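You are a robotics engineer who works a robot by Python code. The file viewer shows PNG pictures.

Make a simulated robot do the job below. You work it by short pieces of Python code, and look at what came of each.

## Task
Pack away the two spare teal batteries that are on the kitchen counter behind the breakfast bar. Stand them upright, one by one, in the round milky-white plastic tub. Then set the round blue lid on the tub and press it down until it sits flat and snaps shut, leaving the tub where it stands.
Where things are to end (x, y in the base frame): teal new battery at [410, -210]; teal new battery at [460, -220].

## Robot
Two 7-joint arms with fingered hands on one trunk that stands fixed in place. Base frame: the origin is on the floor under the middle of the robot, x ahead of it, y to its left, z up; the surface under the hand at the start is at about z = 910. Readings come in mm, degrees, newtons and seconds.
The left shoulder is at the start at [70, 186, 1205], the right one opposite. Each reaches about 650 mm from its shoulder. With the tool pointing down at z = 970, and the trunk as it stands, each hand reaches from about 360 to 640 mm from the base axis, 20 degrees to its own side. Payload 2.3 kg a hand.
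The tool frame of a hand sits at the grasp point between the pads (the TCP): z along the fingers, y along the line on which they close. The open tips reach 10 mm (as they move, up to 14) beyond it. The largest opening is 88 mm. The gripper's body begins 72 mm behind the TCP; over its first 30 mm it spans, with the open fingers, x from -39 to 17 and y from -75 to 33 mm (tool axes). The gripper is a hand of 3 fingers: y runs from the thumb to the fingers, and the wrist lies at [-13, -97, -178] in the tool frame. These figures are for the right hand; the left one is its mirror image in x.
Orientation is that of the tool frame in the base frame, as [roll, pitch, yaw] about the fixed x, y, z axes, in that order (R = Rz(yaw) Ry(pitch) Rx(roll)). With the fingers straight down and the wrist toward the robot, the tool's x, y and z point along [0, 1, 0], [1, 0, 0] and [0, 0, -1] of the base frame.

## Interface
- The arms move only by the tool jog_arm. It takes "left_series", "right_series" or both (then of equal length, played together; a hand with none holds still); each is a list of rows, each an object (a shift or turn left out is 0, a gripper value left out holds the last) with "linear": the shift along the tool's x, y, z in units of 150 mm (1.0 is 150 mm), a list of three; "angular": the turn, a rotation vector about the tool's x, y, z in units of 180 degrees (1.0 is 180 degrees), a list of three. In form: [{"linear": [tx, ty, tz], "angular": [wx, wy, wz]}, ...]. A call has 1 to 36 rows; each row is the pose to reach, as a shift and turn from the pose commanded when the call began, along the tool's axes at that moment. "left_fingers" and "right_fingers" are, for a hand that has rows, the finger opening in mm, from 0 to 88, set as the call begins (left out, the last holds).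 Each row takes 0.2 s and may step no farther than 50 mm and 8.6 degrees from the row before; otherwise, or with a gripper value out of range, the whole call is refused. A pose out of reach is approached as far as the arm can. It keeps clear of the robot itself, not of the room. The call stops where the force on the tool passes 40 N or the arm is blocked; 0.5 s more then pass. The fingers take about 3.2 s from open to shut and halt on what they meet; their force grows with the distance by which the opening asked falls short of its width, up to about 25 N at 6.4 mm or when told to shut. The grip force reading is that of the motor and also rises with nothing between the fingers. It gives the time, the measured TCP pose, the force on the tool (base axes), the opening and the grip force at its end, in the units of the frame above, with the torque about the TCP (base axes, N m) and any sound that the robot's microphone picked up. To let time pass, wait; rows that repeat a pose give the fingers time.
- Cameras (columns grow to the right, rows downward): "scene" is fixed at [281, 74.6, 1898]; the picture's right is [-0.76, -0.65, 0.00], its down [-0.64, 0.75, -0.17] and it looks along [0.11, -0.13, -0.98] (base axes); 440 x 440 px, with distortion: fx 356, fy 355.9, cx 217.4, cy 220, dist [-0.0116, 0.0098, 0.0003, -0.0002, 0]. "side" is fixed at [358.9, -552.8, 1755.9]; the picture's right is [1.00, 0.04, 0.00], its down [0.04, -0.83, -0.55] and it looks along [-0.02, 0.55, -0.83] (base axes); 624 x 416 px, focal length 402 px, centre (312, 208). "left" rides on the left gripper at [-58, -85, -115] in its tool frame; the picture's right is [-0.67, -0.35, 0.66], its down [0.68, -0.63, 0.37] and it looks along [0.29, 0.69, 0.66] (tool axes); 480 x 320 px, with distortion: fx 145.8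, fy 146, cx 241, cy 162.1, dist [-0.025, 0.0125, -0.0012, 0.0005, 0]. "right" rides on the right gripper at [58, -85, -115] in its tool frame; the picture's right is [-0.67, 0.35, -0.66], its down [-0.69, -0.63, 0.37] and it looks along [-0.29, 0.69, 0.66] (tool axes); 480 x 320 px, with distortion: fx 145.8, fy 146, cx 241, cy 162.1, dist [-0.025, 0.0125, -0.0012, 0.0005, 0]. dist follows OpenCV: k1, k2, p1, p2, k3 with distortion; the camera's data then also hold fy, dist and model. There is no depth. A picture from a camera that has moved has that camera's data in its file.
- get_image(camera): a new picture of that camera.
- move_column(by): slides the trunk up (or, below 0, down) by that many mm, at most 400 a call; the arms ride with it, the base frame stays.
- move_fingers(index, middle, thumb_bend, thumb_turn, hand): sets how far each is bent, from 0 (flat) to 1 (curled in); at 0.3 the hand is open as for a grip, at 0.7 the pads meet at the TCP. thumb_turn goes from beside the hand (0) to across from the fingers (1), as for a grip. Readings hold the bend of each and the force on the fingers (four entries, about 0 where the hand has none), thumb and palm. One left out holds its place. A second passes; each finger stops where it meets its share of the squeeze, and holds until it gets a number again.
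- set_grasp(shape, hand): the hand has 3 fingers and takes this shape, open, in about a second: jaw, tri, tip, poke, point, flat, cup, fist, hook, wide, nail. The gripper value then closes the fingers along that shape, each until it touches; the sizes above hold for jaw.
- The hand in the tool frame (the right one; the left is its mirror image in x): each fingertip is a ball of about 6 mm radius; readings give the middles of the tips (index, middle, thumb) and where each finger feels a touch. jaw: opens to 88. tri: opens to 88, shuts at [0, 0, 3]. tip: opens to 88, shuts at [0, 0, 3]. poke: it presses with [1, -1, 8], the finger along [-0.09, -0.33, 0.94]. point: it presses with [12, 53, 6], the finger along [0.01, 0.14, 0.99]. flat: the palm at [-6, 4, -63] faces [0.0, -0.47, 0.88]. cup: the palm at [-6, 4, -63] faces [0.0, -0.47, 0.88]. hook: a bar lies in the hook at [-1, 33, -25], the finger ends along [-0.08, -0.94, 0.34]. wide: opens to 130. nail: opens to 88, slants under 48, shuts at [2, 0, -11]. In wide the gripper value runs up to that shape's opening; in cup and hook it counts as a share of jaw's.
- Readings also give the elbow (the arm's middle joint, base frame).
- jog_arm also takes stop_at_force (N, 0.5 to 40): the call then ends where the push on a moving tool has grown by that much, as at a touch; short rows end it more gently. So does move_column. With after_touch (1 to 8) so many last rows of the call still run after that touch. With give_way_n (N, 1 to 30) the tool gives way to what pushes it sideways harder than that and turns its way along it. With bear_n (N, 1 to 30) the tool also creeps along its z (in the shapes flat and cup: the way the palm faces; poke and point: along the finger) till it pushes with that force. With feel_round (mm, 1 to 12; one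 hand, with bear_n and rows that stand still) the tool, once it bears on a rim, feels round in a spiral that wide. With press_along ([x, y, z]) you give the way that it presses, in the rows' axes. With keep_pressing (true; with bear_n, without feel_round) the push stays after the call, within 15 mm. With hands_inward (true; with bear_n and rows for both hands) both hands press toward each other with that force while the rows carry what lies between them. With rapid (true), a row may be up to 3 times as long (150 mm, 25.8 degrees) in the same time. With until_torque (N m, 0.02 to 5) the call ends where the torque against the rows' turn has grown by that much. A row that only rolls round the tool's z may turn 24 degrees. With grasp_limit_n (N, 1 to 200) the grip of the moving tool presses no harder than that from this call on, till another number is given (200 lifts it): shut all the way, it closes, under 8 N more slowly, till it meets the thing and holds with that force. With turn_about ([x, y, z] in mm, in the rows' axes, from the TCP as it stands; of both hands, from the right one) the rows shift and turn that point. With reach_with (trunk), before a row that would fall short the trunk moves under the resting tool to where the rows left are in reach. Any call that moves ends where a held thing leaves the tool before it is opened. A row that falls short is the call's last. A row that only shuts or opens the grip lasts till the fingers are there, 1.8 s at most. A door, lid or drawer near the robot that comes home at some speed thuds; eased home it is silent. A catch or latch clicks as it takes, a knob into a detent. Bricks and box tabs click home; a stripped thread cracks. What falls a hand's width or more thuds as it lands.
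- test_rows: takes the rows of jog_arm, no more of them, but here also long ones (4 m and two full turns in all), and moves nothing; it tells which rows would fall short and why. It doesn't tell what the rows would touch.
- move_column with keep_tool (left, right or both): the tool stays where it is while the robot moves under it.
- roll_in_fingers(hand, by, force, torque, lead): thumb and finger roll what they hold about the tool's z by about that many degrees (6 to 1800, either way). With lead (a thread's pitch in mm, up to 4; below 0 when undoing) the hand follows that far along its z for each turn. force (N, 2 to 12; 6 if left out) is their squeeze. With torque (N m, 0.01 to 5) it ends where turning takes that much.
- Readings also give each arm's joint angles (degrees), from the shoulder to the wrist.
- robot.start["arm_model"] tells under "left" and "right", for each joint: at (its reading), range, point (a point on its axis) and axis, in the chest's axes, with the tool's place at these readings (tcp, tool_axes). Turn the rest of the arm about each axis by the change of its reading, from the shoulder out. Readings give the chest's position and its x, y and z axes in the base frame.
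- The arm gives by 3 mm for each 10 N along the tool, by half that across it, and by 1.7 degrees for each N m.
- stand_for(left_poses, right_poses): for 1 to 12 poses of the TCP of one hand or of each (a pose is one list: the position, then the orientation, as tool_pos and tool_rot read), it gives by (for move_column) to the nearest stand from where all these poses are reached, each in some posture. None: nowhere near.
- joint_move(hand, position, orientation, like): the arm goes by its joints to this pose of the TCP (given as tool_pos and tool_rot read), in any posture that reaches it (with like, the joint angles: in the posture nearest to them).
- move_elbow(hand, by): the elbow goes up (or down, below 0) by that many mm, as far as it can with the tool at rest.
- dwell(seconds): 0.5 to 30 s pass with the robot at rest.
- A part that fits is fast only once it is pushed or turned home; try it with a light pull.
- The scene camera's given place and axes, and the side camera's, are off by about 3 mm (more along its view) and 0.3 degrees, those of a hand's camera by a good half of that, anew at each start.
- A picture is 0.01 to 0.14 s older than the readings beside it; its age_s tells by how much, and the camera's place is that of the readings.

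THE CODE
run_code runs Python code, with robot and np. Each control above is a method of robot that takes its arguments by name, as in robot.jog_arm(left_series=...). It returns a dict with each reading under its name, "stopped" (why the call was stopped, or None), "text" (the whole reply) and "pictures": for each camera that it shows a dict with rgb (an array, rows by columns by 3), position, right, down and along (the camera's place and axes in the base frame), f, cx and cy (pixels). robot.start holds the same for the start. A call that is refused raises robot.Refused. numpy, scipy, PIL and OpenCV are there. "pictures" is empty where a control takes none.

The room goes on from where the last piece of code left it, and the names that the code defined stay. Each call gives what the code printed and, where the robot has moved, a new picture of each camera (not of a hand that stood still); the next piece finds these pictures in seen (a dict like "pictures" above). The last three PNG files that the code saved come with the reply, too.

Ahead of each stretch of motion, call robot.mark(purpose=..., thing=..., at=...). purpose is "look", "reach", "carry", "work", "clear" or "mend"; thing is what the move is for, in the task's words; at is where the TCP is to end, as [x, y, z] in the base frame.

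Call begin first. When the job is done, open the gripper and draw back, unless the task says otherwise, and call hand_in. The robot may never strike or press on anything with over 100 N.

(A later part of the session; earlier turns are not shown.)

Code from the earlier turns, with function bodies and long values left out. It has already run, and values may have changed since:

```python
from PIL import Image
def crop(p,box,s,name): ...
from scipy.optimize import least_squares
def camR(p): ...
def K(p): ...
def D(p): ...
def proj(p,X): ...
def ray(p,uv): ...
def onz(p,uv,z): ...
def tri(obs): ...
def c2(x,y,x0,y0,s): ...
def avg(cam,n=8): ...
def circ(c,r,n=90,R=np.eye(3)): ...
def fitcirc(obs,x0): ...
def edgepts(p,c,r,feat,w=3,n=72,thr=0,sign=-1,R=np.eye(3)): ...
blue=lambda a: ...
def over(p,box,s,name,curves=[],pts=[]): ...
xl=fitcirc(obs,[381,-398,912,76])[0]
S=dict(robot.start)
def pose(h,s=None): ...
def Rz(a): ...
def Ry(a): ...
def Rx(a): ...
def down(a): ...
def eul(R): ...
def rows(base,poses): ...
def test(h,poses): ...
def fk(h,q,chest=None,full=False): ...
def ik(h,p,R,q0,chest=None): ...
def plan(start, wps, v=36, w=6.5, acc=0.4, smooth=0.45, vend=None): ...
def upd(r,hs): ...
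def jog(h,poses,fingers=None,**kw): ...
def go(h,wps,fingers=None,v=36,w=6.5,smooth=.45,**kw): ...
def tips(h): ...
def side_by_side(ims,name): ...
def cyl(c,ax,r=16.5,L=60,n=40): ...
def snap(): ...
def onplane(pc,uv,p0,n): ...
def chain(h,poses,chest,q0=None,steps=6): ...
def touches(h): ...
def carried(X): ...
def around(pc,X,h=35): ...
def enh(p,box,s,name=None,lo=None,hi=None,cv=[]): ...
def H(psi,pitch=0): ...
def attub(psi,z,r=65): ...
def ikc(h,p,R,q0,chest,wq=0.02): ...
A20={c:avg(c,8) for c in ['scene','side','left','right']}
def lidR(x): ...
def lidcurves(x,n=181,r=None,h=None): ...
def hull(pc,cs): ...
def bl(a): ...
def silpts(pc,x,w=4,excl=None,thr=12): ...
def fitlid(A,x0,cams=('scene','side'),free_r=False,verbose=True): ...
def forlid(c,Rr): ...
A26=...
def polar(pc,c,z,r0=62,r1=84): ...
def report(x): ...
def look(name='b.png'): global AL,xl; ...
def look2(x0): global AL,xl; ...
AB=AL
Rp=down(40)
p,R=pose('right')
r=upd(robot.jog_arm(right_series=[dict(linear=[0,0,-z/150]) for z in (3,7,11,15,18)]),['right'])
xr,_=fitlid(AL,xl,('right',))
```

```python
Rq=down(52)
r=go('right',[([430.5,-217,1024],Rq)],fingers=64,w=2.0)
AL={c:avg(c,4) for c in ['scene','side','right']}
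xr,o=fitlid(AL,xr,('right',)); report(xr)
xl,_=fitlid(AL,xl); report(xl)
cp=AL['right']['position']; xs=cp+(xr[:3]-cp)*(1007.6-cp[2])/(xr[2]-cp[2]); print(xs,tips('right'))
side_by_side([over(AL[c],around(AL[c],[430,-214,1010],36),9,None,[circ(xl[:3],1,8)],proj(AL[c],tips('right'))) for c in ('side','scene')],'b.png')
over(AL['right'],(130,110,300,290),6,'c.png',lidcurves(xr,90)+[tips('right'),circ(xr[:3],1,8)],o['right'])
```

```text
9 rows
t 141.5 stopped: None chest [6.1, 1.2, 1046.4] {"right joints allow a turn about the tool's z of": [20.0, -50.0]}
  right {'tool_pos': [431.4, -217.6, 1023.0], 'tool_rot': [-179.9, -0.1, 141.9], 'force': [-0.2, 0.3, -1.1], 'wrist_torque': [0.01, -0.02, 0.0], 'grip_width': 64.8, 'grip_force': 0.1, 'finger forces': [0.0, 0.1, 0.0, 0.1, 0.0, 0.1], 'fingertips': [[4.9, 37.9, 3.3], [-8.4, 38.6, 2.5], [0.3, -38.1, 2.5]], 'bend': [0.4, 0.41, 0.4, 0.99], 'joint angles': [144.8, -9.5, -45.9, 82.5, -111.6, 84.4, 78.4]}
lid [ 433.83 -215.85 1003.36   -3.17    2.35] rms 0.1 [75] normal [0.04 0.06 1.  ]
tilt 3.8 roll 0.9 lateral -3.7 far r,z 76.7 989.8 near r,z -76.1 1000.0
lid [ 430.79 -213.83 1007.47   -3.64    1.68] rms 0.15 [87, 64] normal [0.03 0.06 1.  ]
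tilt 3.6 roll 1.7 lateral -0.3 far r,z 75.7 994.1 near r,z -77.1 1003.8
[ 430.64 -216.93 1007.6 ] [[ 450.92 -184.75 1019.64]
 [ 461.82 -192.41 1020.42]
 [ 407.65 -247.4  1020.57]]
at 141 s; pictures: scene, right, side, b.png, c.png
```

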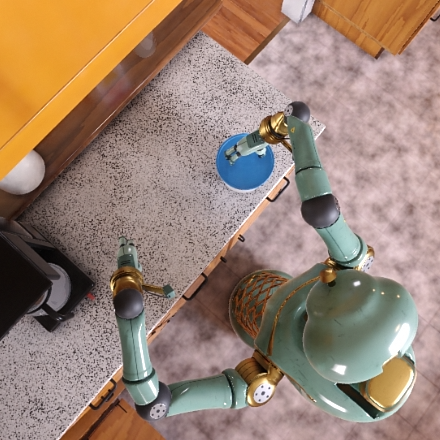

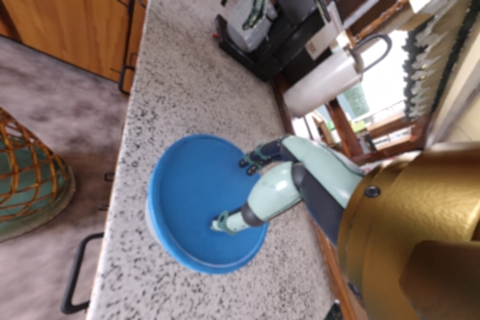

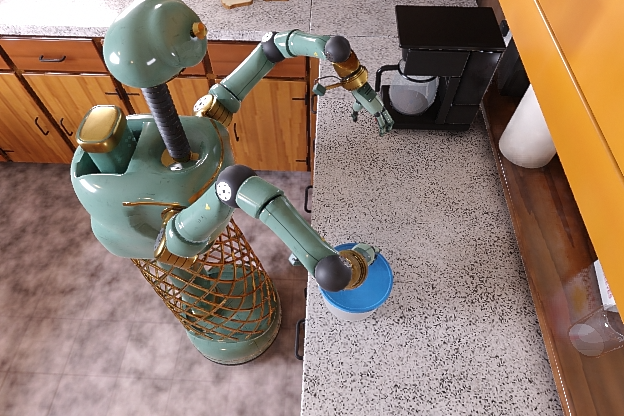

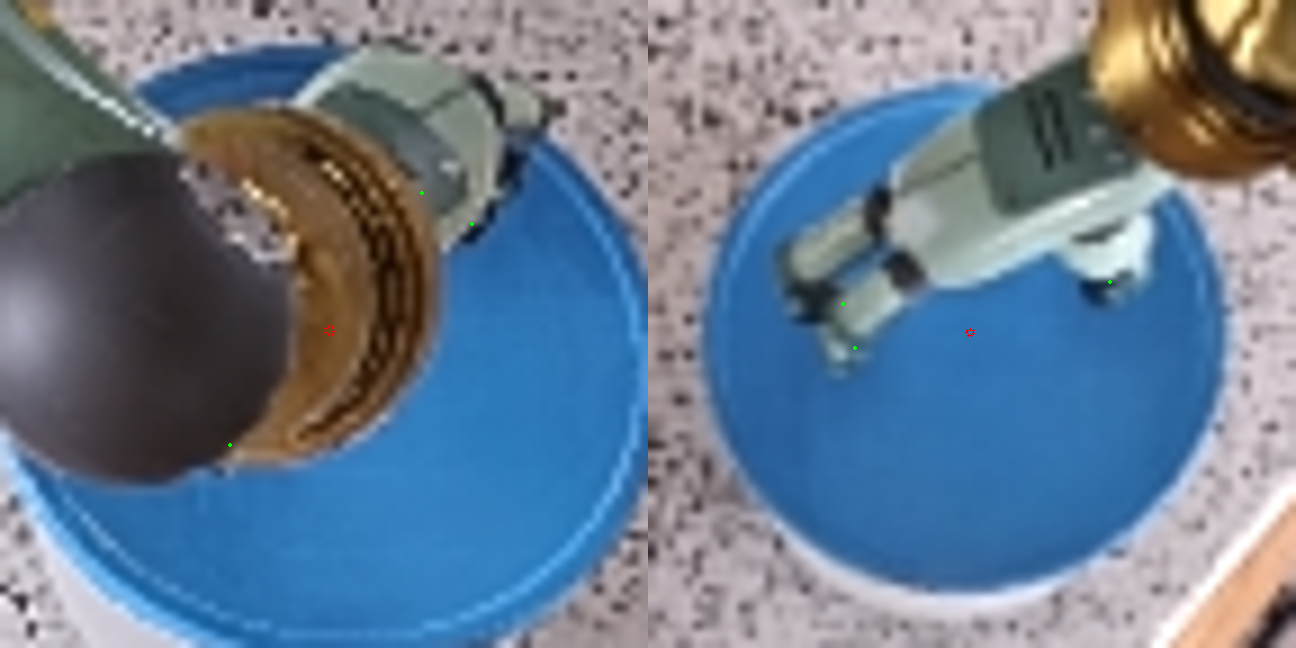

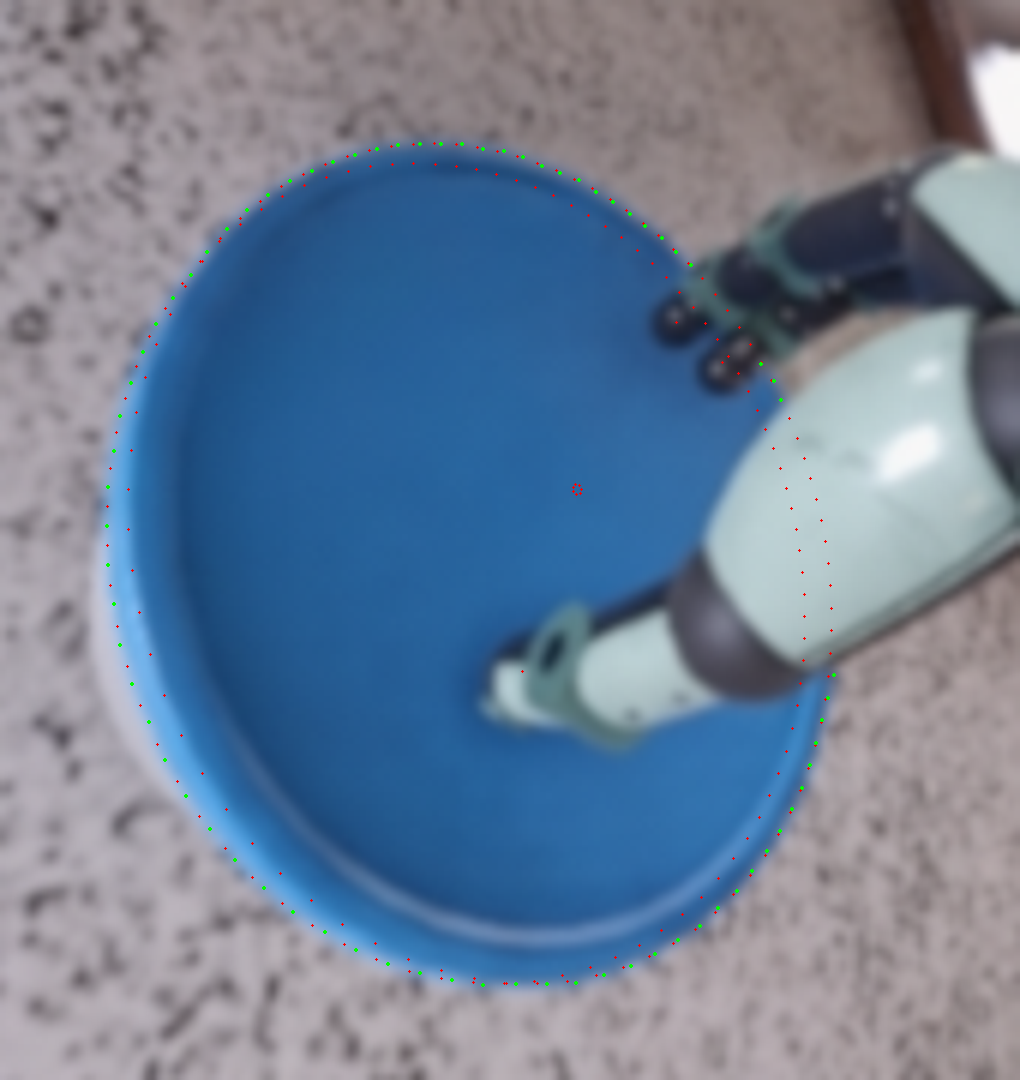

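```python
def hold(n,**kw): return upd(robot.jog_arm(right_series=[dict(linear=[0,0,0])]*n,**kw),['right'])
def look3():
    global AL,xr,xl
    AL={c:avg(c,3) for c in ['scene','side','right']}
    xr,o=fitlid(AL,xr,('right',)); report(xr)
    xl,_=fitlid(AL,xl); report(xl)
    over(AL['right'],(130,110,300,290),6,'c.png',lidcurves(xr,90)+[tips('right'),circ(xr[:3],1,8)],o['right'])
r=hold(8,bear_n=6,keep_pressing=True); print(touches('right')); look3()
if np.hypot(xr[3],xr[4])<1.8:
    r=hold(10,bear_n=28); print(touches('right')); print(r['text'][-300:]); look3()
```

```text
t 143.2 stopped: None chest [3.9, 2.3, 1046.3] {'left_mean force': [0.05, 0.05, 0.07], 'right_mean force': [0.54, -0.07, 2.76], 'right_still pressing with': 6, 'right_touch': [None, [-8.0, 38.3, 10.1], [3.7, -43.4, 8.9]], "right joints allow a turn about the tool's z of": [10.0, -50.0]}
  right {'tool_pos': [430.0, -217.3, 1015.8], 'tool_rot': [-179.9, 0.0, 141.9], 'force': [0.3, 0.6, 6.4], 'wrist_torque': [-0.08, 0.06, 0.03], 'grip_width': 64.5, 'grip_force': 0.0, 'finger forces': [0.1, 2.5, 0.0, 0.1, 4.3, 0.0], 'fingertips': [[4.9, 37.9, 3.3], [-8.4, 38.6, 2.5], [-0.4, -38.6, 3.1]], 'bend': [0.4, 0.41, 0.41, 0.99], 'joint angles': [144.2, -9.6, -45.6, 83.8, -111.0, 83.4, 77.0]}
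[None, array([ 459.92, -192.11, 1005.63]), array([ 400.3 , -249.18, 1006.98])]
lid [ 433.2  -215.22 1003.63   -0.64    1.17] rms 0.1 [76] normal [0.02 0.01 1.  ]
tilt 1.3 roll -0.3 lateral -2.6 far r,z 77.2 993.4 near r,z -76.0 996.9
lid [ 430.4  -214.22 1008.62   -0.01    0.43] rms 0.15 [86, 70] normal [0.01 0.   1.  ]
tilt 0.3 roll -0.3 lateral -0.0 far r,z 75.8 999.7 near r,z -77.4 1000.6
t 145.7 stopped: None chest [0.9, 2.8, 1046.2] {'left_mean force': [-0.11, 0.01, 0.0], 'right_mean force': [3.71, -1.13, 26.4], 'right_touch': [None, [-7.1, 37.9, 9.5], [3.0, -44.1, 8.7]], "right joints allow a turn about the tool's z of": [20.0, -50.0]}
  right {'tool_pos': [429.7, -216.3, 1016.8], 'tool_rot': [-179.7, 0.6, 141.9], 'force': [3.9, -1.7, 27.5], 'wrist_torque': [-0.29, 0.16, 0.05], 'grip_width': 64.5, 'grip_force': 0.0, 'finger forces': [0.0, 10.0, 0.0, 0.0, 17.2, 0.0], 'fingertips': [[4.9, 37.9, 3.3], [-8.4, 38.6, 2.5], [-0.4, -38.6, 3.1]], 'bend': [0.41, 0.41, 0.4, 0.99], 'joint angles': [143.4, -9.5, -45.7, 82.8, -110.9, 83.0, 77.3]}
[None, array([ 458.72, -190.96, 1007.18]), array([ 400.17, -249.24, 1008.3 ])]
, -45.7, 82.8, -110.9, 83.0, 77.3]
right_elbow: [218.0, -163.9, 1219.3]
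right joints allow a turn about the tool's z of: [20.0, -50.0]
trunk travel left (down, up): [-604.0, 236.0]
chest position: [0.9, 2.8, 1046.2]
chest axes: [[1.0, -0.0001, -0.0006], [0.0001, 1.0, -0.0029], [0.0006, 0.0029, 1.0]]
lid [ 433.02 -215.54 1004.08   -1.15    1.48] rms 0.11 [76] normal [0.03 0.02 1.  ]
tilt 1.9 roll -0.1 lateral -2.8 far r,z 76.7 993.1 near r,z -76.4 998.1
lid [ 430.27 -213.93 1008.32   -0.98    0.61] rms 0.18 [85, 68] normal [0.01 0.02 1.  ]
tilt 1.1 roll 0.4 lateral 0.2 far r,z 75.8 998.4 near r,z -77.4 1001.3
at 146 s; pictures: scene, right, side, c.png
```

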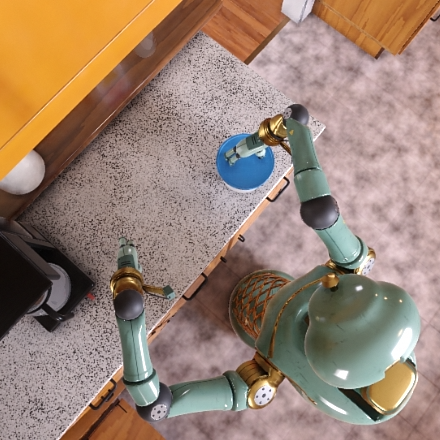

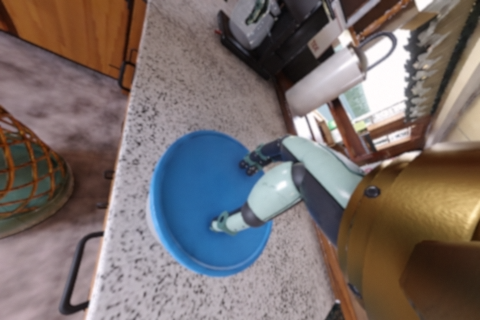

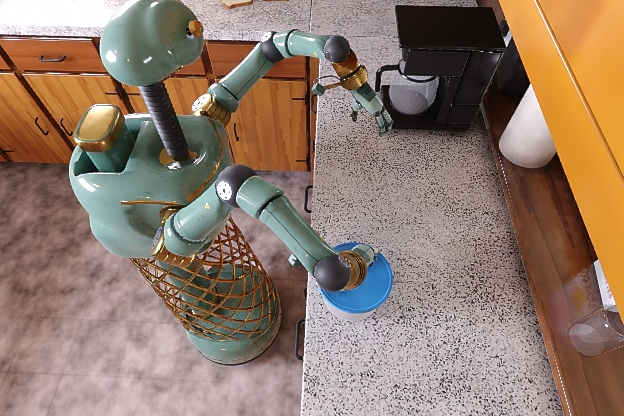

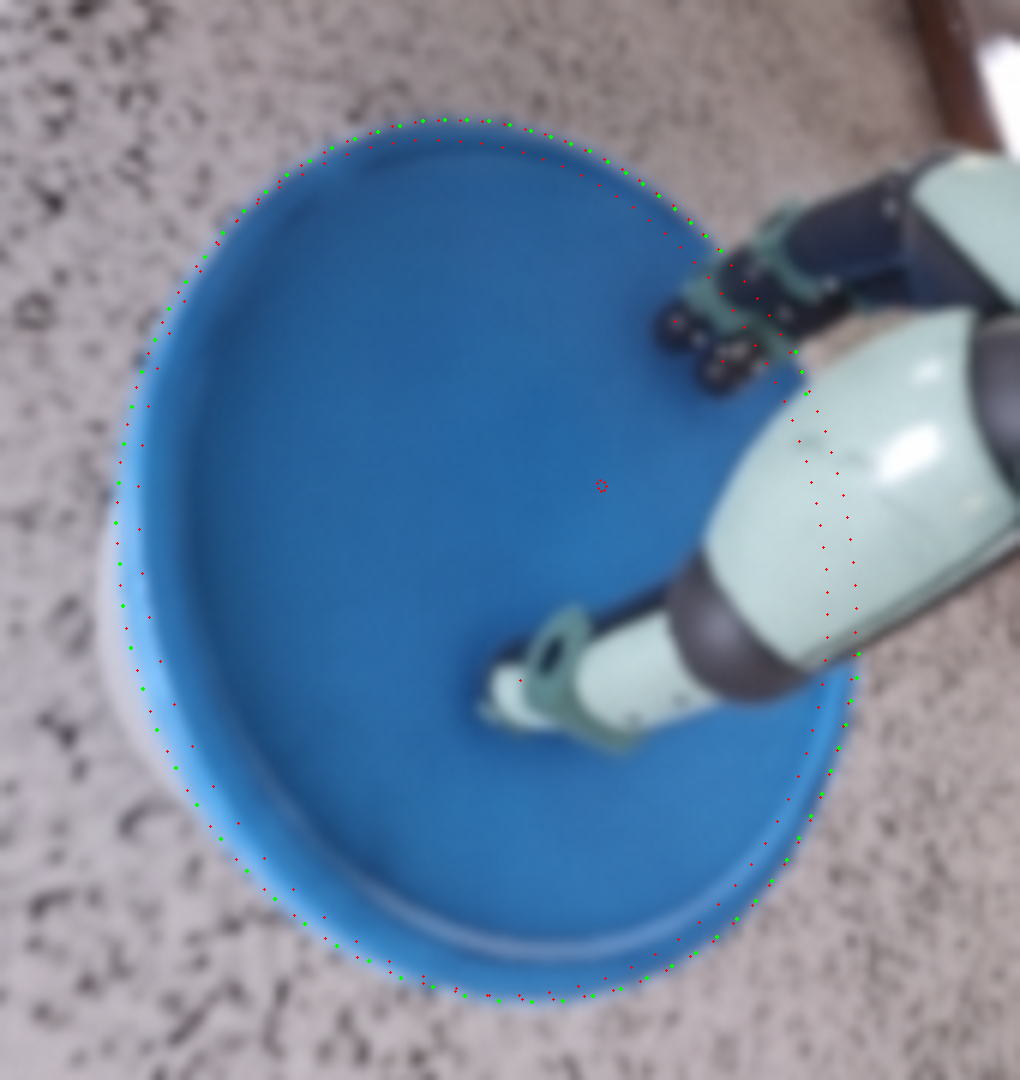

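```python
AN={c:avg(c,10) for c in ['scene','side','left','right']}
side_by_side([over(a['side'],(318,295,388,328),9,None,[circ([430.3,-214.5,911],62,120)]) for a in (A20,AN)],'a1.png')
side_by_side([over(a['scene'],(215,168,285,201),9,None,[circ([432.5,-212,911],62,120)]) for a in (A20,AN)],'a2.png')
side_by_side([over(a['left'],(325,0,430,40),6,None) for a in (A20,AN)],'a3.png')
o=Image.new('RGB',(1260,840))
for i,n in enumerate(('a1','a2','a3')): o.paste(Image.open(n+'.png'),(0,300*i))
o.save('a.png')
def dif(a,b): q=dict(a); q['rgb']=128+3*(a['rgb']-b['rgb']*a['rgb'].mean()/b['rgb'].mean()); return q
side_by_side([over(dif(AN['side'],A20['side']),(310,235,400,328),7,None),over(dif(AN['left'],A20['left']),(325,0,430,60),6,None)],'b.png')
im=over(AB['right'],(150,125,270,245),10,None).rotate(38,Image.BICUBIC); im.crop((0,350,1200,850)).save('c.png')
```

```text
at 146 s; pictures: a.png, b.png, c.png
```

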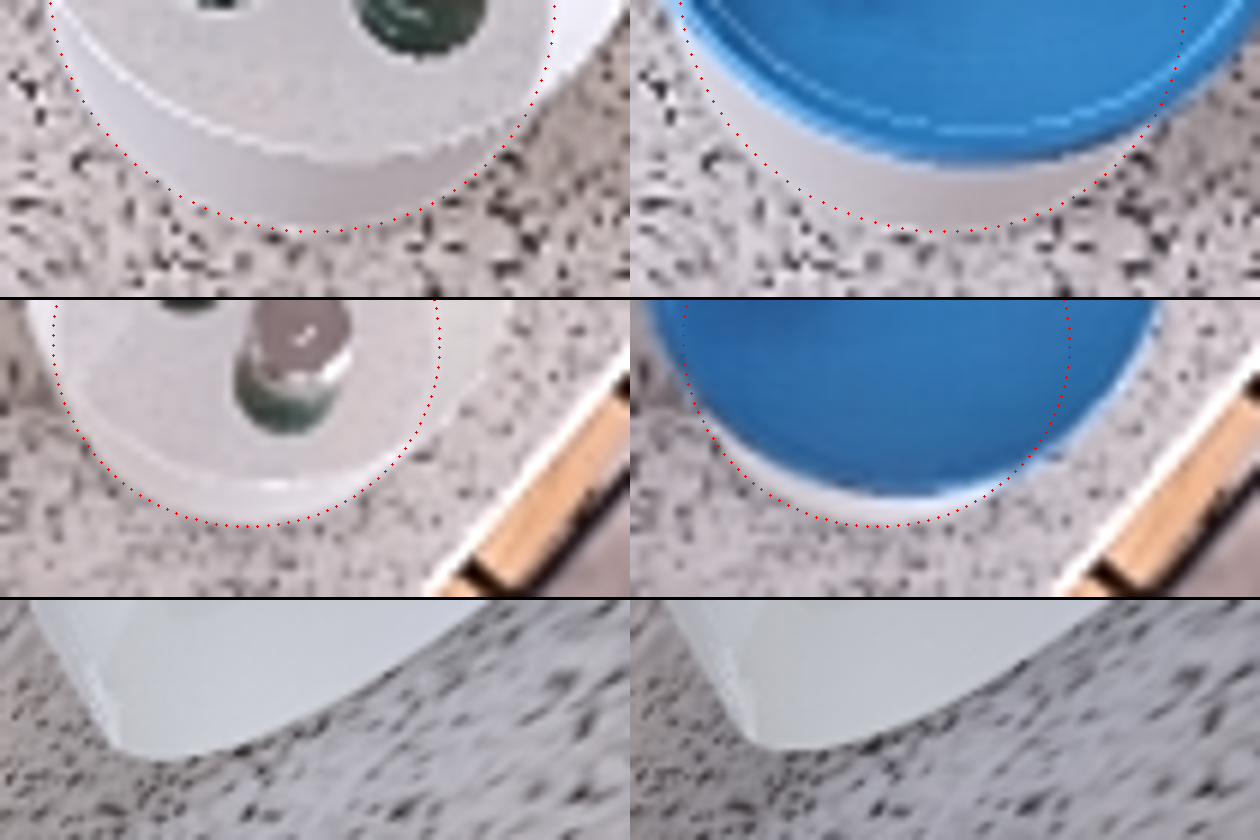

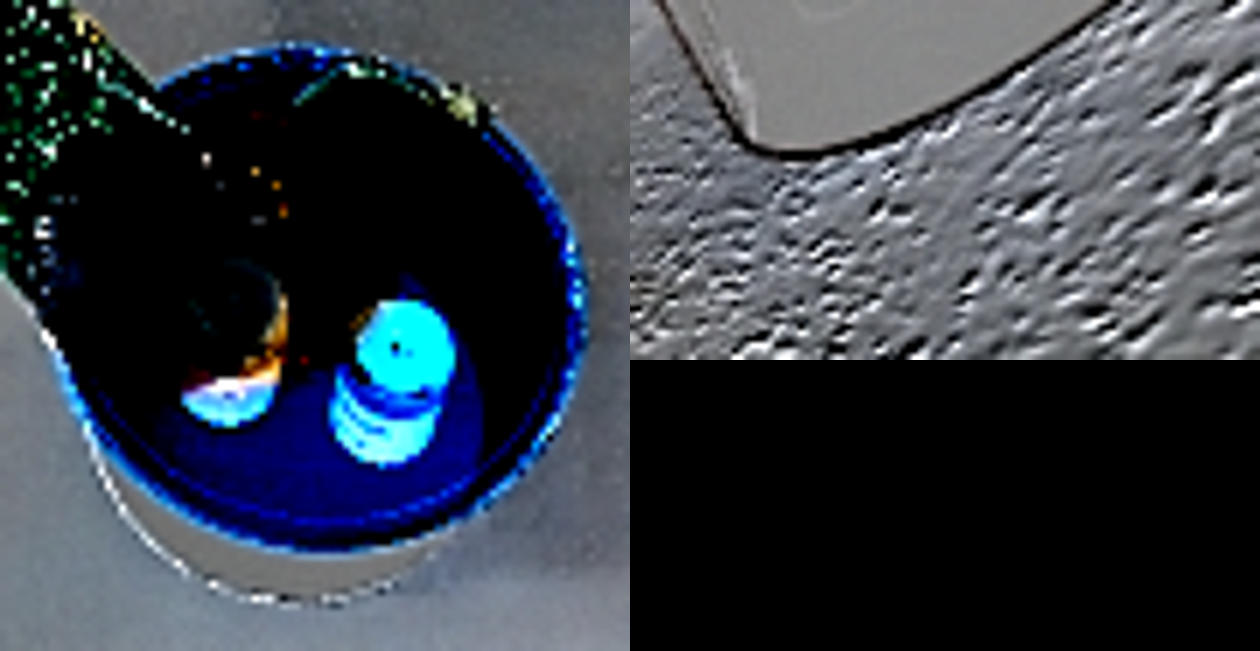

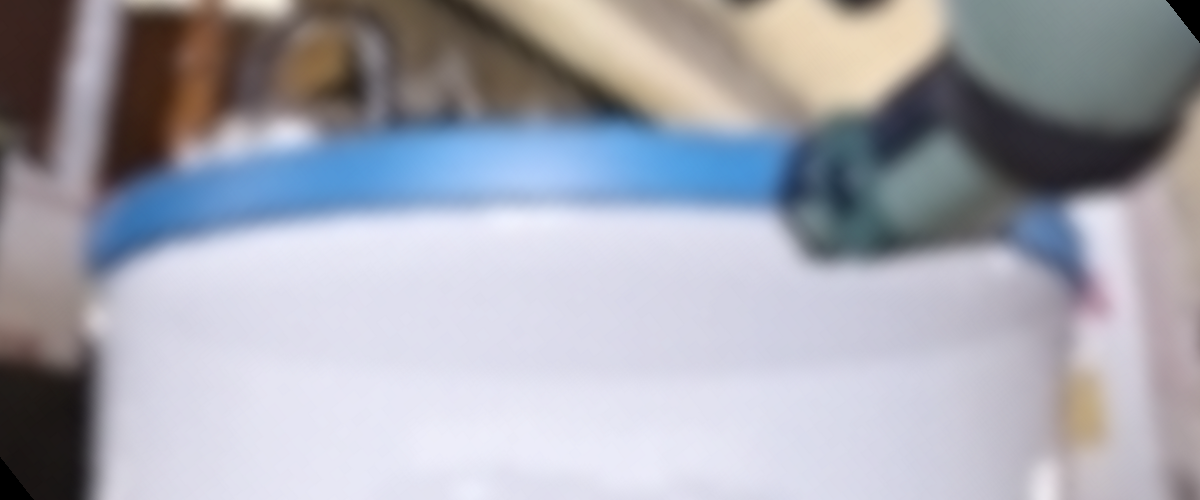

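```python
def tubshift(A):
    rowsA=[];b=[]
    for c,c0,rng_ in (('side',[430.3,-214.5],(200,310)),('scene',[432.5,-212],(80,160))):
        I0,rr,th=polar(A20[c],c0,911,52,74); I1,_,_=polar(A[c],c0,911,52,74)
        I0=I0[...,0];I1=I1[...,0]; td=np.degrees(th); out=[]
        for a in np.arange(rng_[0],rng_[1],20):
            m=(td>=a)&(td<a+20); p0=I0[:,m].mean(1); p1=I1[:,m].mean(1)
            i_in=(rr>57.5)&(rr<59); i_out=(rr>67)&(rr<71); e=(rr>=59)&(rr<=67)
            gi=p0[i_in].mean()/p1[i_in].mean(); go_=p0[i_out].mean()/p1[i_out].mean()
            g=np.interp(rr,[60,65],[gi,go_]); d=(p1*g-p0)[e].sum()*.1/(p0[i_in].mean()-p0[(rr>64)&(rr<69)].mean())
            out.append((int(a+10),round(float(d),1))); rowsA.append([np.cos(np.radians(a+10)),np.sin(np.radians(a+10))]); b.append(d)
        print(c,out)
    s=least_squares(lambda x:np.array(rowsA)@x-np.array(b),[0,0],loss='cauchy',f_scale=.3); return s.x
for nm,A in (('A26',A26),('AB',AB),('AN',AN)): print(nm,tubshift(A))
```

```text
side [(210, -0.0), (230, 0.0), (250, 0.4), (270, 0.4), (290, 2.5), (310, -0.2)]
scene [(90, -0.3), (110, -0.2), (130, -0.0), (150, -0.0)]
A26 [-0.07 -0.22]
side [(210, 4.5), (230, 0.1), (250, 0.3), (270, 0.3), (290, 0.0), (310, 1.3)]
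scene [(90, -0.2), (110, -0.4), (130, 0.1), (150, 0.2)]
AB [-0.22 -0.2 ]
side [(210, 2.9), (230, 1.4), (250, 1.0), (270, -0.0), (290, -4.1), (310, 0.7)]
scene [(90, -0.6), (110, -1.0), (130, 0.1), (150, 0.6)]
AN [-1.1  -0.77]
at 146 s; pictures: none, as the robot has not moved
```

```python
p,R=pose('right')
# tip the thumb side down by 0.9 deg
print((R@Rx(-.9))@[0,-44,9]-R@[0,-44,9])
rw=[dict(linear=[0,0,z/150],angular=[-min(1,(i+1)/3)*.9/180,0,0]) for i,z in enumerate((.5,1,1.6,2.2,2.8,3.3,3.7,3.7,3.7,3.7))]
r=upd(robot.jog_arm(right_series=rw),['right']); print(r['text'][-300:]); look3()
```

```text
[ 0.09  0.11 -0.69]
t 148.0 stopped: None chest [-0.8, 4.1, 1046.5] {'left_mean force': [0.03, 0.14, -0.01], 'right_mean force': [3.45, -2.31, 33.84], 'right_touch': [None, [-7.2, 39.9, 9.5], [3.0, -43.0, 9.4]], "right joints allow a turn about the tool's z of": [20.0, -50.0]}
  right {'tool_pos': [429.4, -217.0, 1016.6], 'tool_rot': [179.8, 0.7, 142.0], 'force': [2.9, -2.3, 34.5], 'wrist_torque': [-0.46, 0.26, 0.01], 'grip_width': 62.6, 'grip_force': 0.1, 'finger forces': [0.0, 11.5, 0.0, 0.0, 22.7, 0.0], 'fingertips': [[4.9, 37.9, 3.3], [-8.4, 38.6, 2.5], [-0.2, -39.1, 2.0]], 'bend': [0.41, 0.41, 0.42, 0.99], 'joint angles': [143.4, -9.1, -45.6, 83.1, -110.5, 82.8, 76.6]}
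 -45.6, 83.1, -110.5, 82.8, 76.6]
right_elbow: [216.6, -164.5, 1221.1]
right joints allow a turn about the tool's z of: [20.0, -50.0]
trunk travel left (down, up): [-604.0, 236.0]
chest position: [-0.8, 4.1, 1046.5]
chest axes: [[1.0, -0.0001, 0.0004], [0.0001, 1.0, -0.0036], [-0.0004, 0.0036, 1.0]]
lid [ 431.86 -214.9  1004.1    -0.26    1.  ] rms 0.1 [76] normal [0.02 0.   1.  ]
tilt 0.9 roll -0.4 lateral -1.5 far r,z 76.4 994.4 near r,z -76.8 996.9
lid [ 430.24 -214.11 1008.27    0.08    0.14] rms 0.17 [87, 70] normal [ 0. -0.  1.]
tilt 0.1 roll -0.2 lateral 0.1 far r,z 75.8 999.7 near r,z -77.4 999.8
at 148 s; pictures: scene, side, c.png
```

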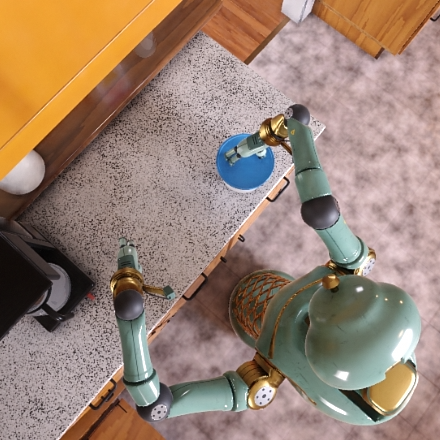

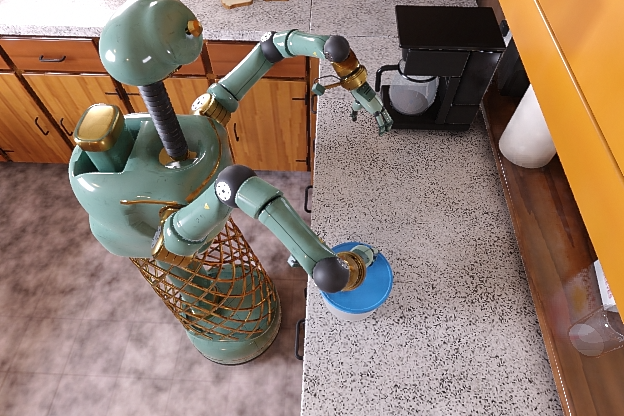

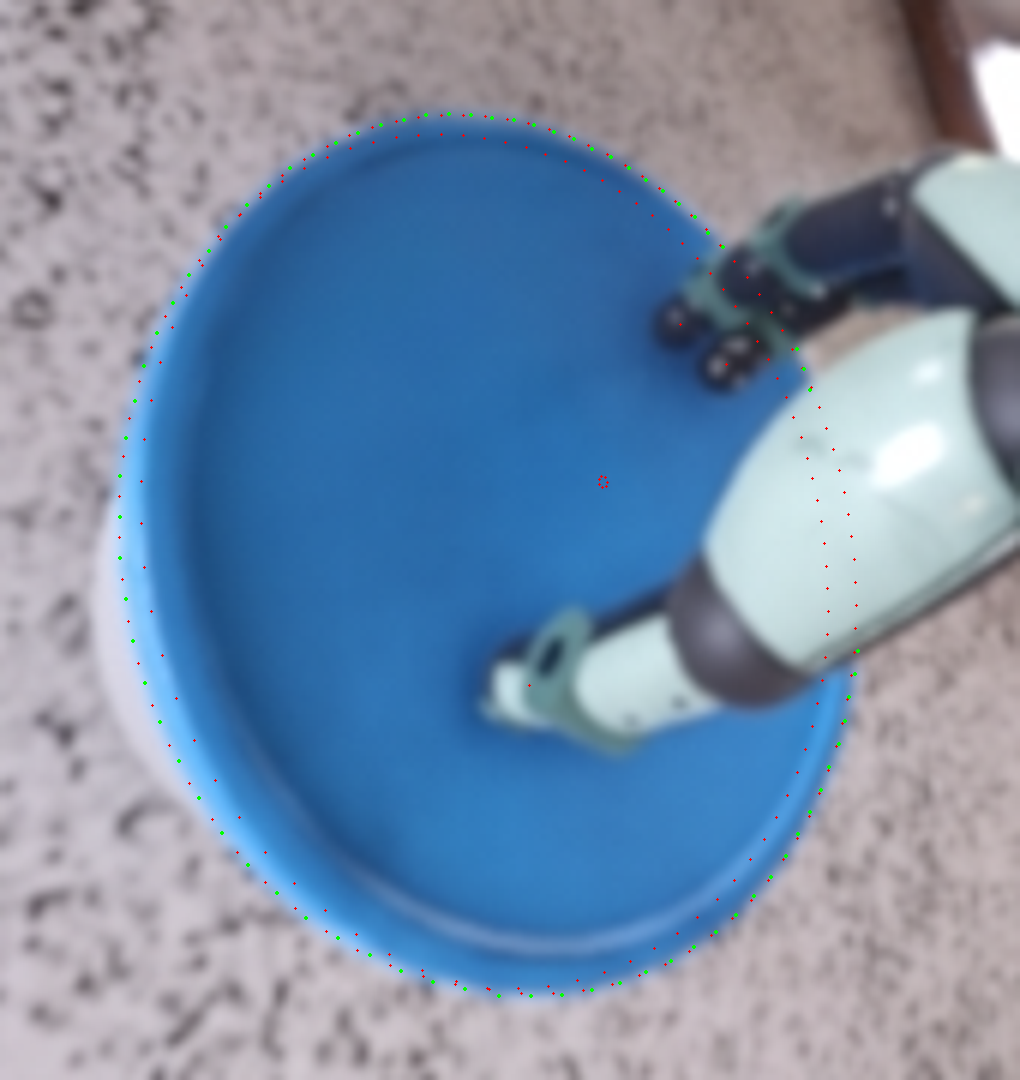

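```python
rw=[dict(linear=[0,0,-z/150],angular=[a/180,0,0]) for z,a in ((3,.5),(7,1),(10,1.5),(11.5,2))]
r=upd(robot.jog_arm(right_series=rw),['right'])
rw=[dict(linear=[0,-y/150,0]) for y in (0,0,0,.5,1,1.5,2,2.5,3,3.5,3.5,3.5)]
r=upd(robot.jog_arm(right_series=rw,bear_n=3,keep_pressing=True),['right']); print(r['text'][-300:]); look3(); print(tubshift(AL))
```

```text
t 149.3 stopped: None chest [3.2, 1.9, 1047.0] {'right_touch': [None, [-9.4, 39.6, 10.7], [4.2, -42.4, 9.0]], "right joints allow a turn about the tool's z of": [10.0, -50.0]}
  right {'tool_pos': [430.3, -218.1, 1016.7], 'tool_rot': [-178.9, 0.2, 142.0], 'force': [0.1, -1.4, 8.0], 'wrist_torque': [-0.11, 0.12, 0.06], 'grip_width': 63.7, 'grip_force': 5.3, 'finger forces': [0.1, 2.6, 0.1, 0.0, 5.3, 0.0], 'fingertips': [[4.6, 35.5, 3.5], [-9.2, 39.3, 3.3], [0.9, -37.2, 2.5]], 'bend': [0.42, 0.4, 0.41, 0.98], 'joint angles': [143.7, -10.1, -45.9, 82.7, -111.5, 83.6, 77.9]}
t 151.9 stopped: None chest [4.6, 1.8, 1047.2] {'left_mean force': [-0.17, 0.02, -0.26], 'right_mean force': [0.79, 0.8, 2.99], 'right_still pressing with': 3, 'right_touch': [None, [-8.1, 39.1, 9.9], [3.5, -41.1, 9.7]], "right joints allow a turn about the tool's z of": [10.0, -50.0]}
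  right {'tool_pos': [427.0, -218.9, 1016.3], 'tool_rot': [-178.9, 0.2, 141.9], 'force': [0.5, 1.3, 1.8], 'wrist_torque': [0.02, -0.02, -0.02], 'grip_width': 62.7, 'grip_force': 0.3, 'finger forces': [0.0, 0.7, 0.0, 0.0, 1.0, 0.0], 'fingertips': [[4.8, 37.0, 3.1], [-9.2, 39.3, 3.3], [0.3, -36.5, 2.5]], 'bend': [0.42, 0.41, 0.42, 0.99], 'joint angles': [144.3, -10.1, -46.2, 83.8, -111.8, 83.7, 77.2]}
, -10.1, -46.2, 83.8, -111.8, 83.7, 77.2]
right_elbow: [214.4, -163.2, 1221.7]
right joints allow a turn about the tool's z of: [10.0, -50.0]
trunk travel left (down, up): [-604.0, 236.0]
chest position: [4.6, 1.8, 1047.2]
chest axes: [[1.0, 0.0, -0.0047], [0.0, 1.0, -0.0013], [0.0047, 0.0013, 1.0]]
lid [ 432.49 -216.18 1003.89   -1.39    1.38] rms 0.18 [76] normal [0.02 0.02 1.  ]
tilt 1.9 roll 0.2 lateral -3.0 far r,z 75.9 992.8 near r,z -77.2 998.0
lid [ 430.16 -214.33 1008.05   -1.5     0.39] rms 0.21 [86, 69] normal [0.01 0.03 1.  ]
tilt 1.3 roll 0.9 lateral -0.1 far r,z 75.4 997.9 near r,z -77.7 1001.2
side [(210, 3.6), (230, 1.6), (250, 0.9), (270, -0.3), (290, -4.1), (310, 0.8)]
scene [(90, -0.9), (110, -1.1), (130, 0.1), (150, 0.6)]
[-1.23 -0.93]
at 152 s; pictures: scene, side, c.png
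```

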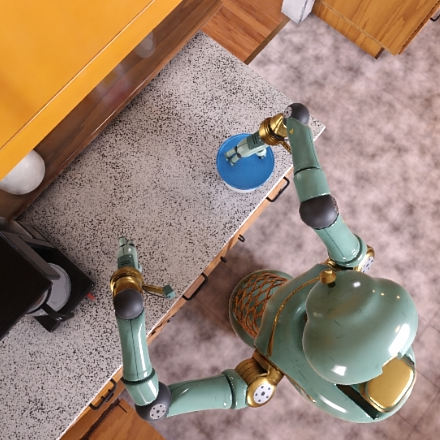

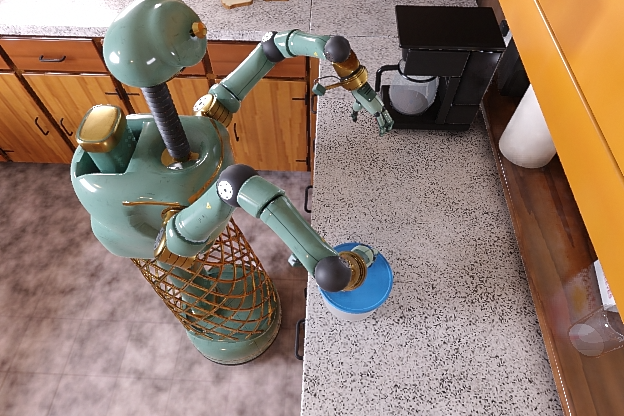

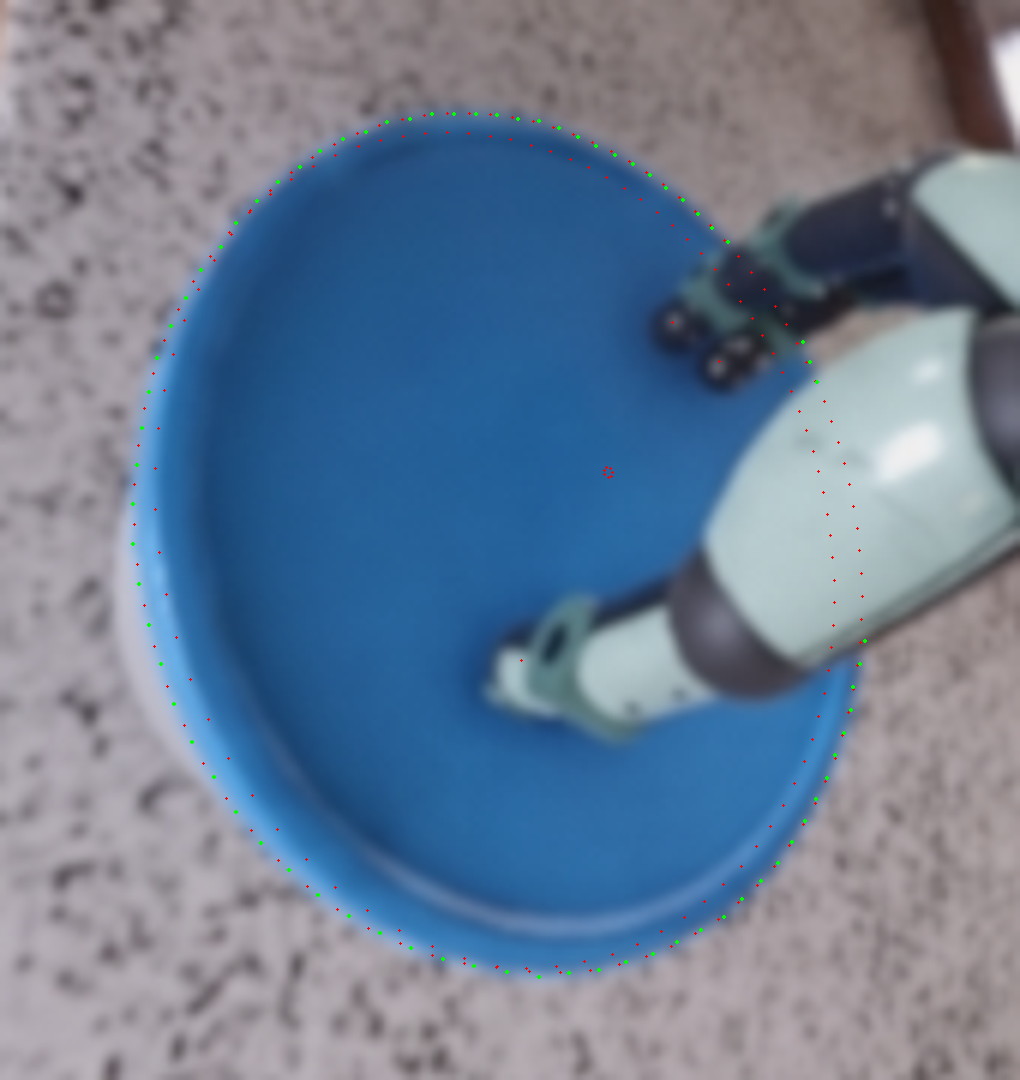

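```python
d55=np.array([np.cos(np.radians(56)),np.sin(np.radians(56)),0]); CH=np.array([430.2,-217,0])
Rn=down(56)@Rx(18); ft=np.array([-2,38.2,3.3])
def fing(r_,z): return (CH+d55*r_+[0,0,z]-Rn@ft,Rn)
robot.mark(purpose='mend',thing='round blue lid',at=fing(80,999)[0].round().tolist())
p,R=pose('right')
W=[(p+[0,0,16],R),fing(88,1019),fing(90,999.5)]
ps=plan(pose('right'),W,v=13,w=5,smooth=.35); t=test('right',ps); print(t)
if t.startswith('every'):
    r=jog('right',ps); print(tips('right'))
    look2([430.7,-213.8,1007.5,-3,2])
    if r['stopped'] is None and max(S['right_finger forces'])<.6:
        r=jog('right',[fing(x,999) for x in (88,86,84.5,83.3,82.3,81.5,81)],stop_at_force=3); print(tips('right'),touches('right'),(tips('right')[:2]-CH)@d55)
        look2(xl); print(tubshift(AL))
```

```text
every row is in reach
right fingertips at the last pose, as now bent (base frame): [[475.0, -140.0, 999.0], [488.0, -147.0, 998.0], [440.0, -202.0, 1022.0]]
t 152.9 stopped: stopped in row 3 (right hand): the held thing left the tool; the commanded pose is now the measured one chest [5.5, 0.4, 1046.3] {"right joints allow a turn about the tool's z of": [10.0, -40.0], 'stopped in row 3 (right hand)': 'the held thing left the tool; the commanded pose is now the measured one'}
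  right {'tool_pos': [430.0, -217.1, 1027.2], 'tool_rot': [-178.3, 0.0, 141.9], 'force': [-0.2, -0.5, 0.9], 'wrist_torque': [0.0, -0.01, 0.0], 'grip_width': 64.8, 'grip_force': 0.0, 'finger forces': [0.1, 0.1, 0.0, 0.0, 0.1, 0.0], 'fingertips': [[4.8, 38.1, 3.4], [-9.2, 37.5, 3.1], [0.3, -39.0, 2.8]], 'bend': [0.41, 0.41, 0.4, 0.99], 'joint angles': [144.6, -10.3, -46.8, 80.7, -112.6, 85.6, 80.3]}
[[ 449.66 -184.25 1022.67]
 [ 460.31 -193.35 1022.99]
 [ 405.66 -247.66 1025.56]]
lid [ 430.29 -214.1  1008.     -1.76    0.71] rms 0.19 [86, 67] normal [0.01 0.03 1.  ]
tilt 1.7 roll 0.9 lateral -0.0 far r,z 75.6 997.3 near r,z -77.5 1001.7
at 153 s; pictures: scene, right, side, b.png, c.png
```

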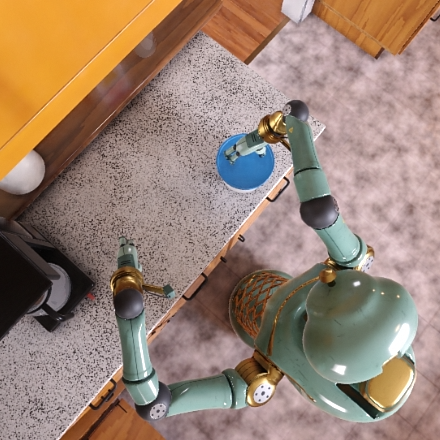

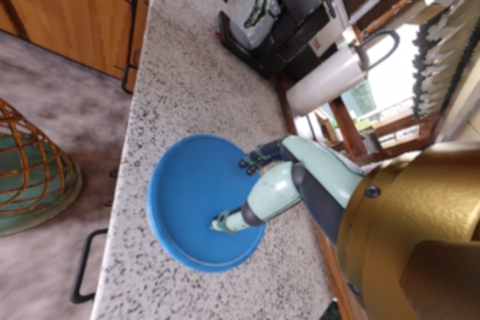

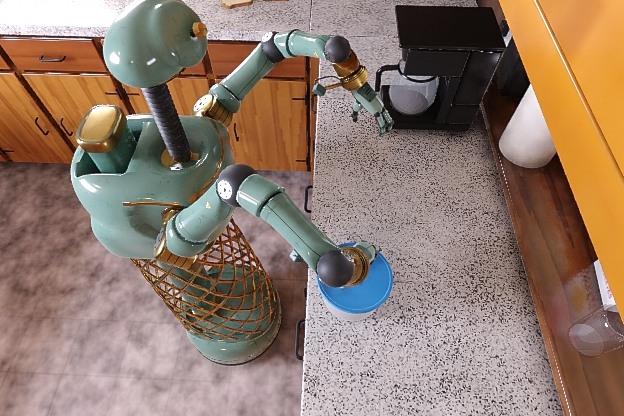

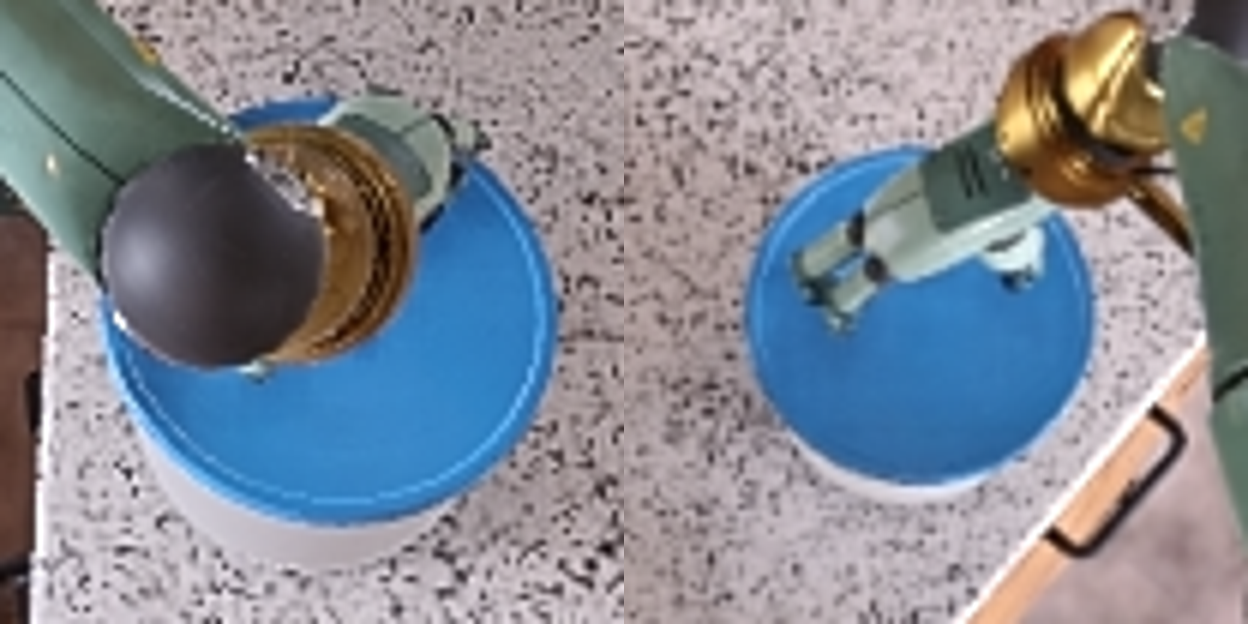

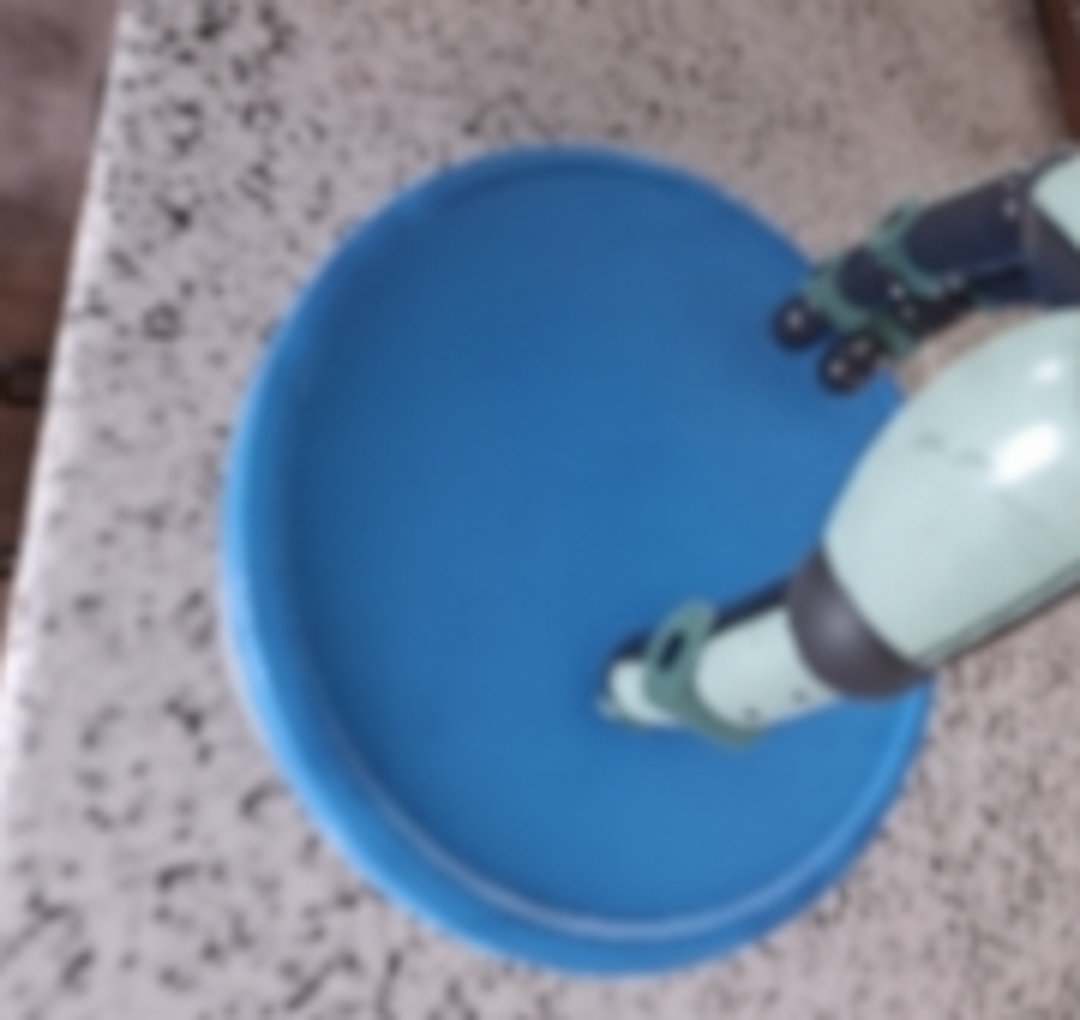

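```python
W=[fing(88,1019),fing(90,1001)]
ps=plan(pose('right'),W,v=13,w=5,smooth=.3)
r=jog('right',ps); print(tips('right'))
look2(xl)
if r['stopped'] is None and max(S['right_finger forces'])<.6:
    r=jog('right',[fing(x,1000.5) for x in (88,86,84.5,83.3,82.3,81.5,81)],stop_at_force=3); print(tips('right'),touches('right'),(tips('right')[:2]-CH)@d55)
    look2(xl); print(tubshift(AL))
```

```text
t 155.6 stopped: None chest [5.9, 0.8, 1046.3] {"right joints allow a turn about the tool's z of": [0.0, -10.0]}
  right {'tool_pos': [459.3, -170.4, 1016.9], 'tool_rot': [-162.1, 0.1, 146.0], 'force': [0.4, 0.6, 0.4], 'wrist_torque': [0.01, 0.02, 0.01], 'grip_width': 64.8, 'grip_force': 0.1, 'finger forces': [0.0, 0.0, 0.0, 0.1, 0.0, 0.0], 'fingertips': [[4.8, 38.1, 3.4], [-9.2, 37.5, 3.1], [0.3, -39.0, 2.8]], 'bend': [0.41, 0.41, 0.4, 0.99], 'joint angles': [132.7, -17.0, -47.3, 56.4, -118.4, 90.4, 99.6]}
[[ 475.03 -138.54 1001.95]
 [ 486.37 -146.76 1002.44]
 [ 437.8  -201.7  1026.22]]
lid [ 429.84 -214.79 1009.75   -2.75   -0.06] rms 0.16 [29, 83] normal [-0.    0.05  1.  ]
tilt 1.7 roll 2.1 lateral -0.5 far r,z 74.8 999.0 near r,z -78.3 1003.6
t 157.4 stopped: None chest [6.1, 0.2, 1046.4] {'right_touch': [[6.0, 34.1, 5.2], [-9.2, 32.7, 5.5], None], "right joints allow a turn about the tool's z of": [0.0, -20.0]}
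  right {'tool_pos': [453.0, -177.4, 1015.1], 'tool_rot': [-162.2, 0.1, 146.0], 'force': [-0.1, 1.2, 0.0], 'wrist_torque': [0.01, -0.04, -0.01], 'grip_width': 67.1, 'grip_force': 0.0, 'finger forces': [1.0, 0.4, 0.1, 0.1, 0.0, 0.1], 'fingertips': [[5.2, 38.5, 3.7], [-8.5, 37.8, 3.8], [0.3, -39.0, 2.8]], 'bend': [0.4, 0.4, 0.4, 0.99], 'joint angles': [133.8, -17.1, -47.6, 59.9, -118.6, 89.9, 96.9]}
[[ 468.58 -145.05  999.8 ]
 [ 479.54 -153.29  999.94]
 [ 431.49 -208.72 1024.36]] [array([ 465.31, -148.46,  999.71]), array([ 477.12, -158.14,  999.88]), None] [81.11 80.41]
lid [ 429.01 -215.92 1009.44   -3.63    0.37] rms 0.15 [28, 88] normal [0.01 0.06 1.  ]
tilt 2.6 roll 2.5 lateral -0.9 far r,z 73.3 997.5 near r,z -79.8 1004.5
side [(210, 8.5), (230, 3.5), (250, 3.1), (270, 0.8), (290, -4.0), (310, 3.2)]
scene [(90, -1.2), (110, -1.6), (130, -0.5), (150, 0.8)]
[-2.34 -2.52]
at 157 s; pictures: scene, right, side, b.png, c.png
```

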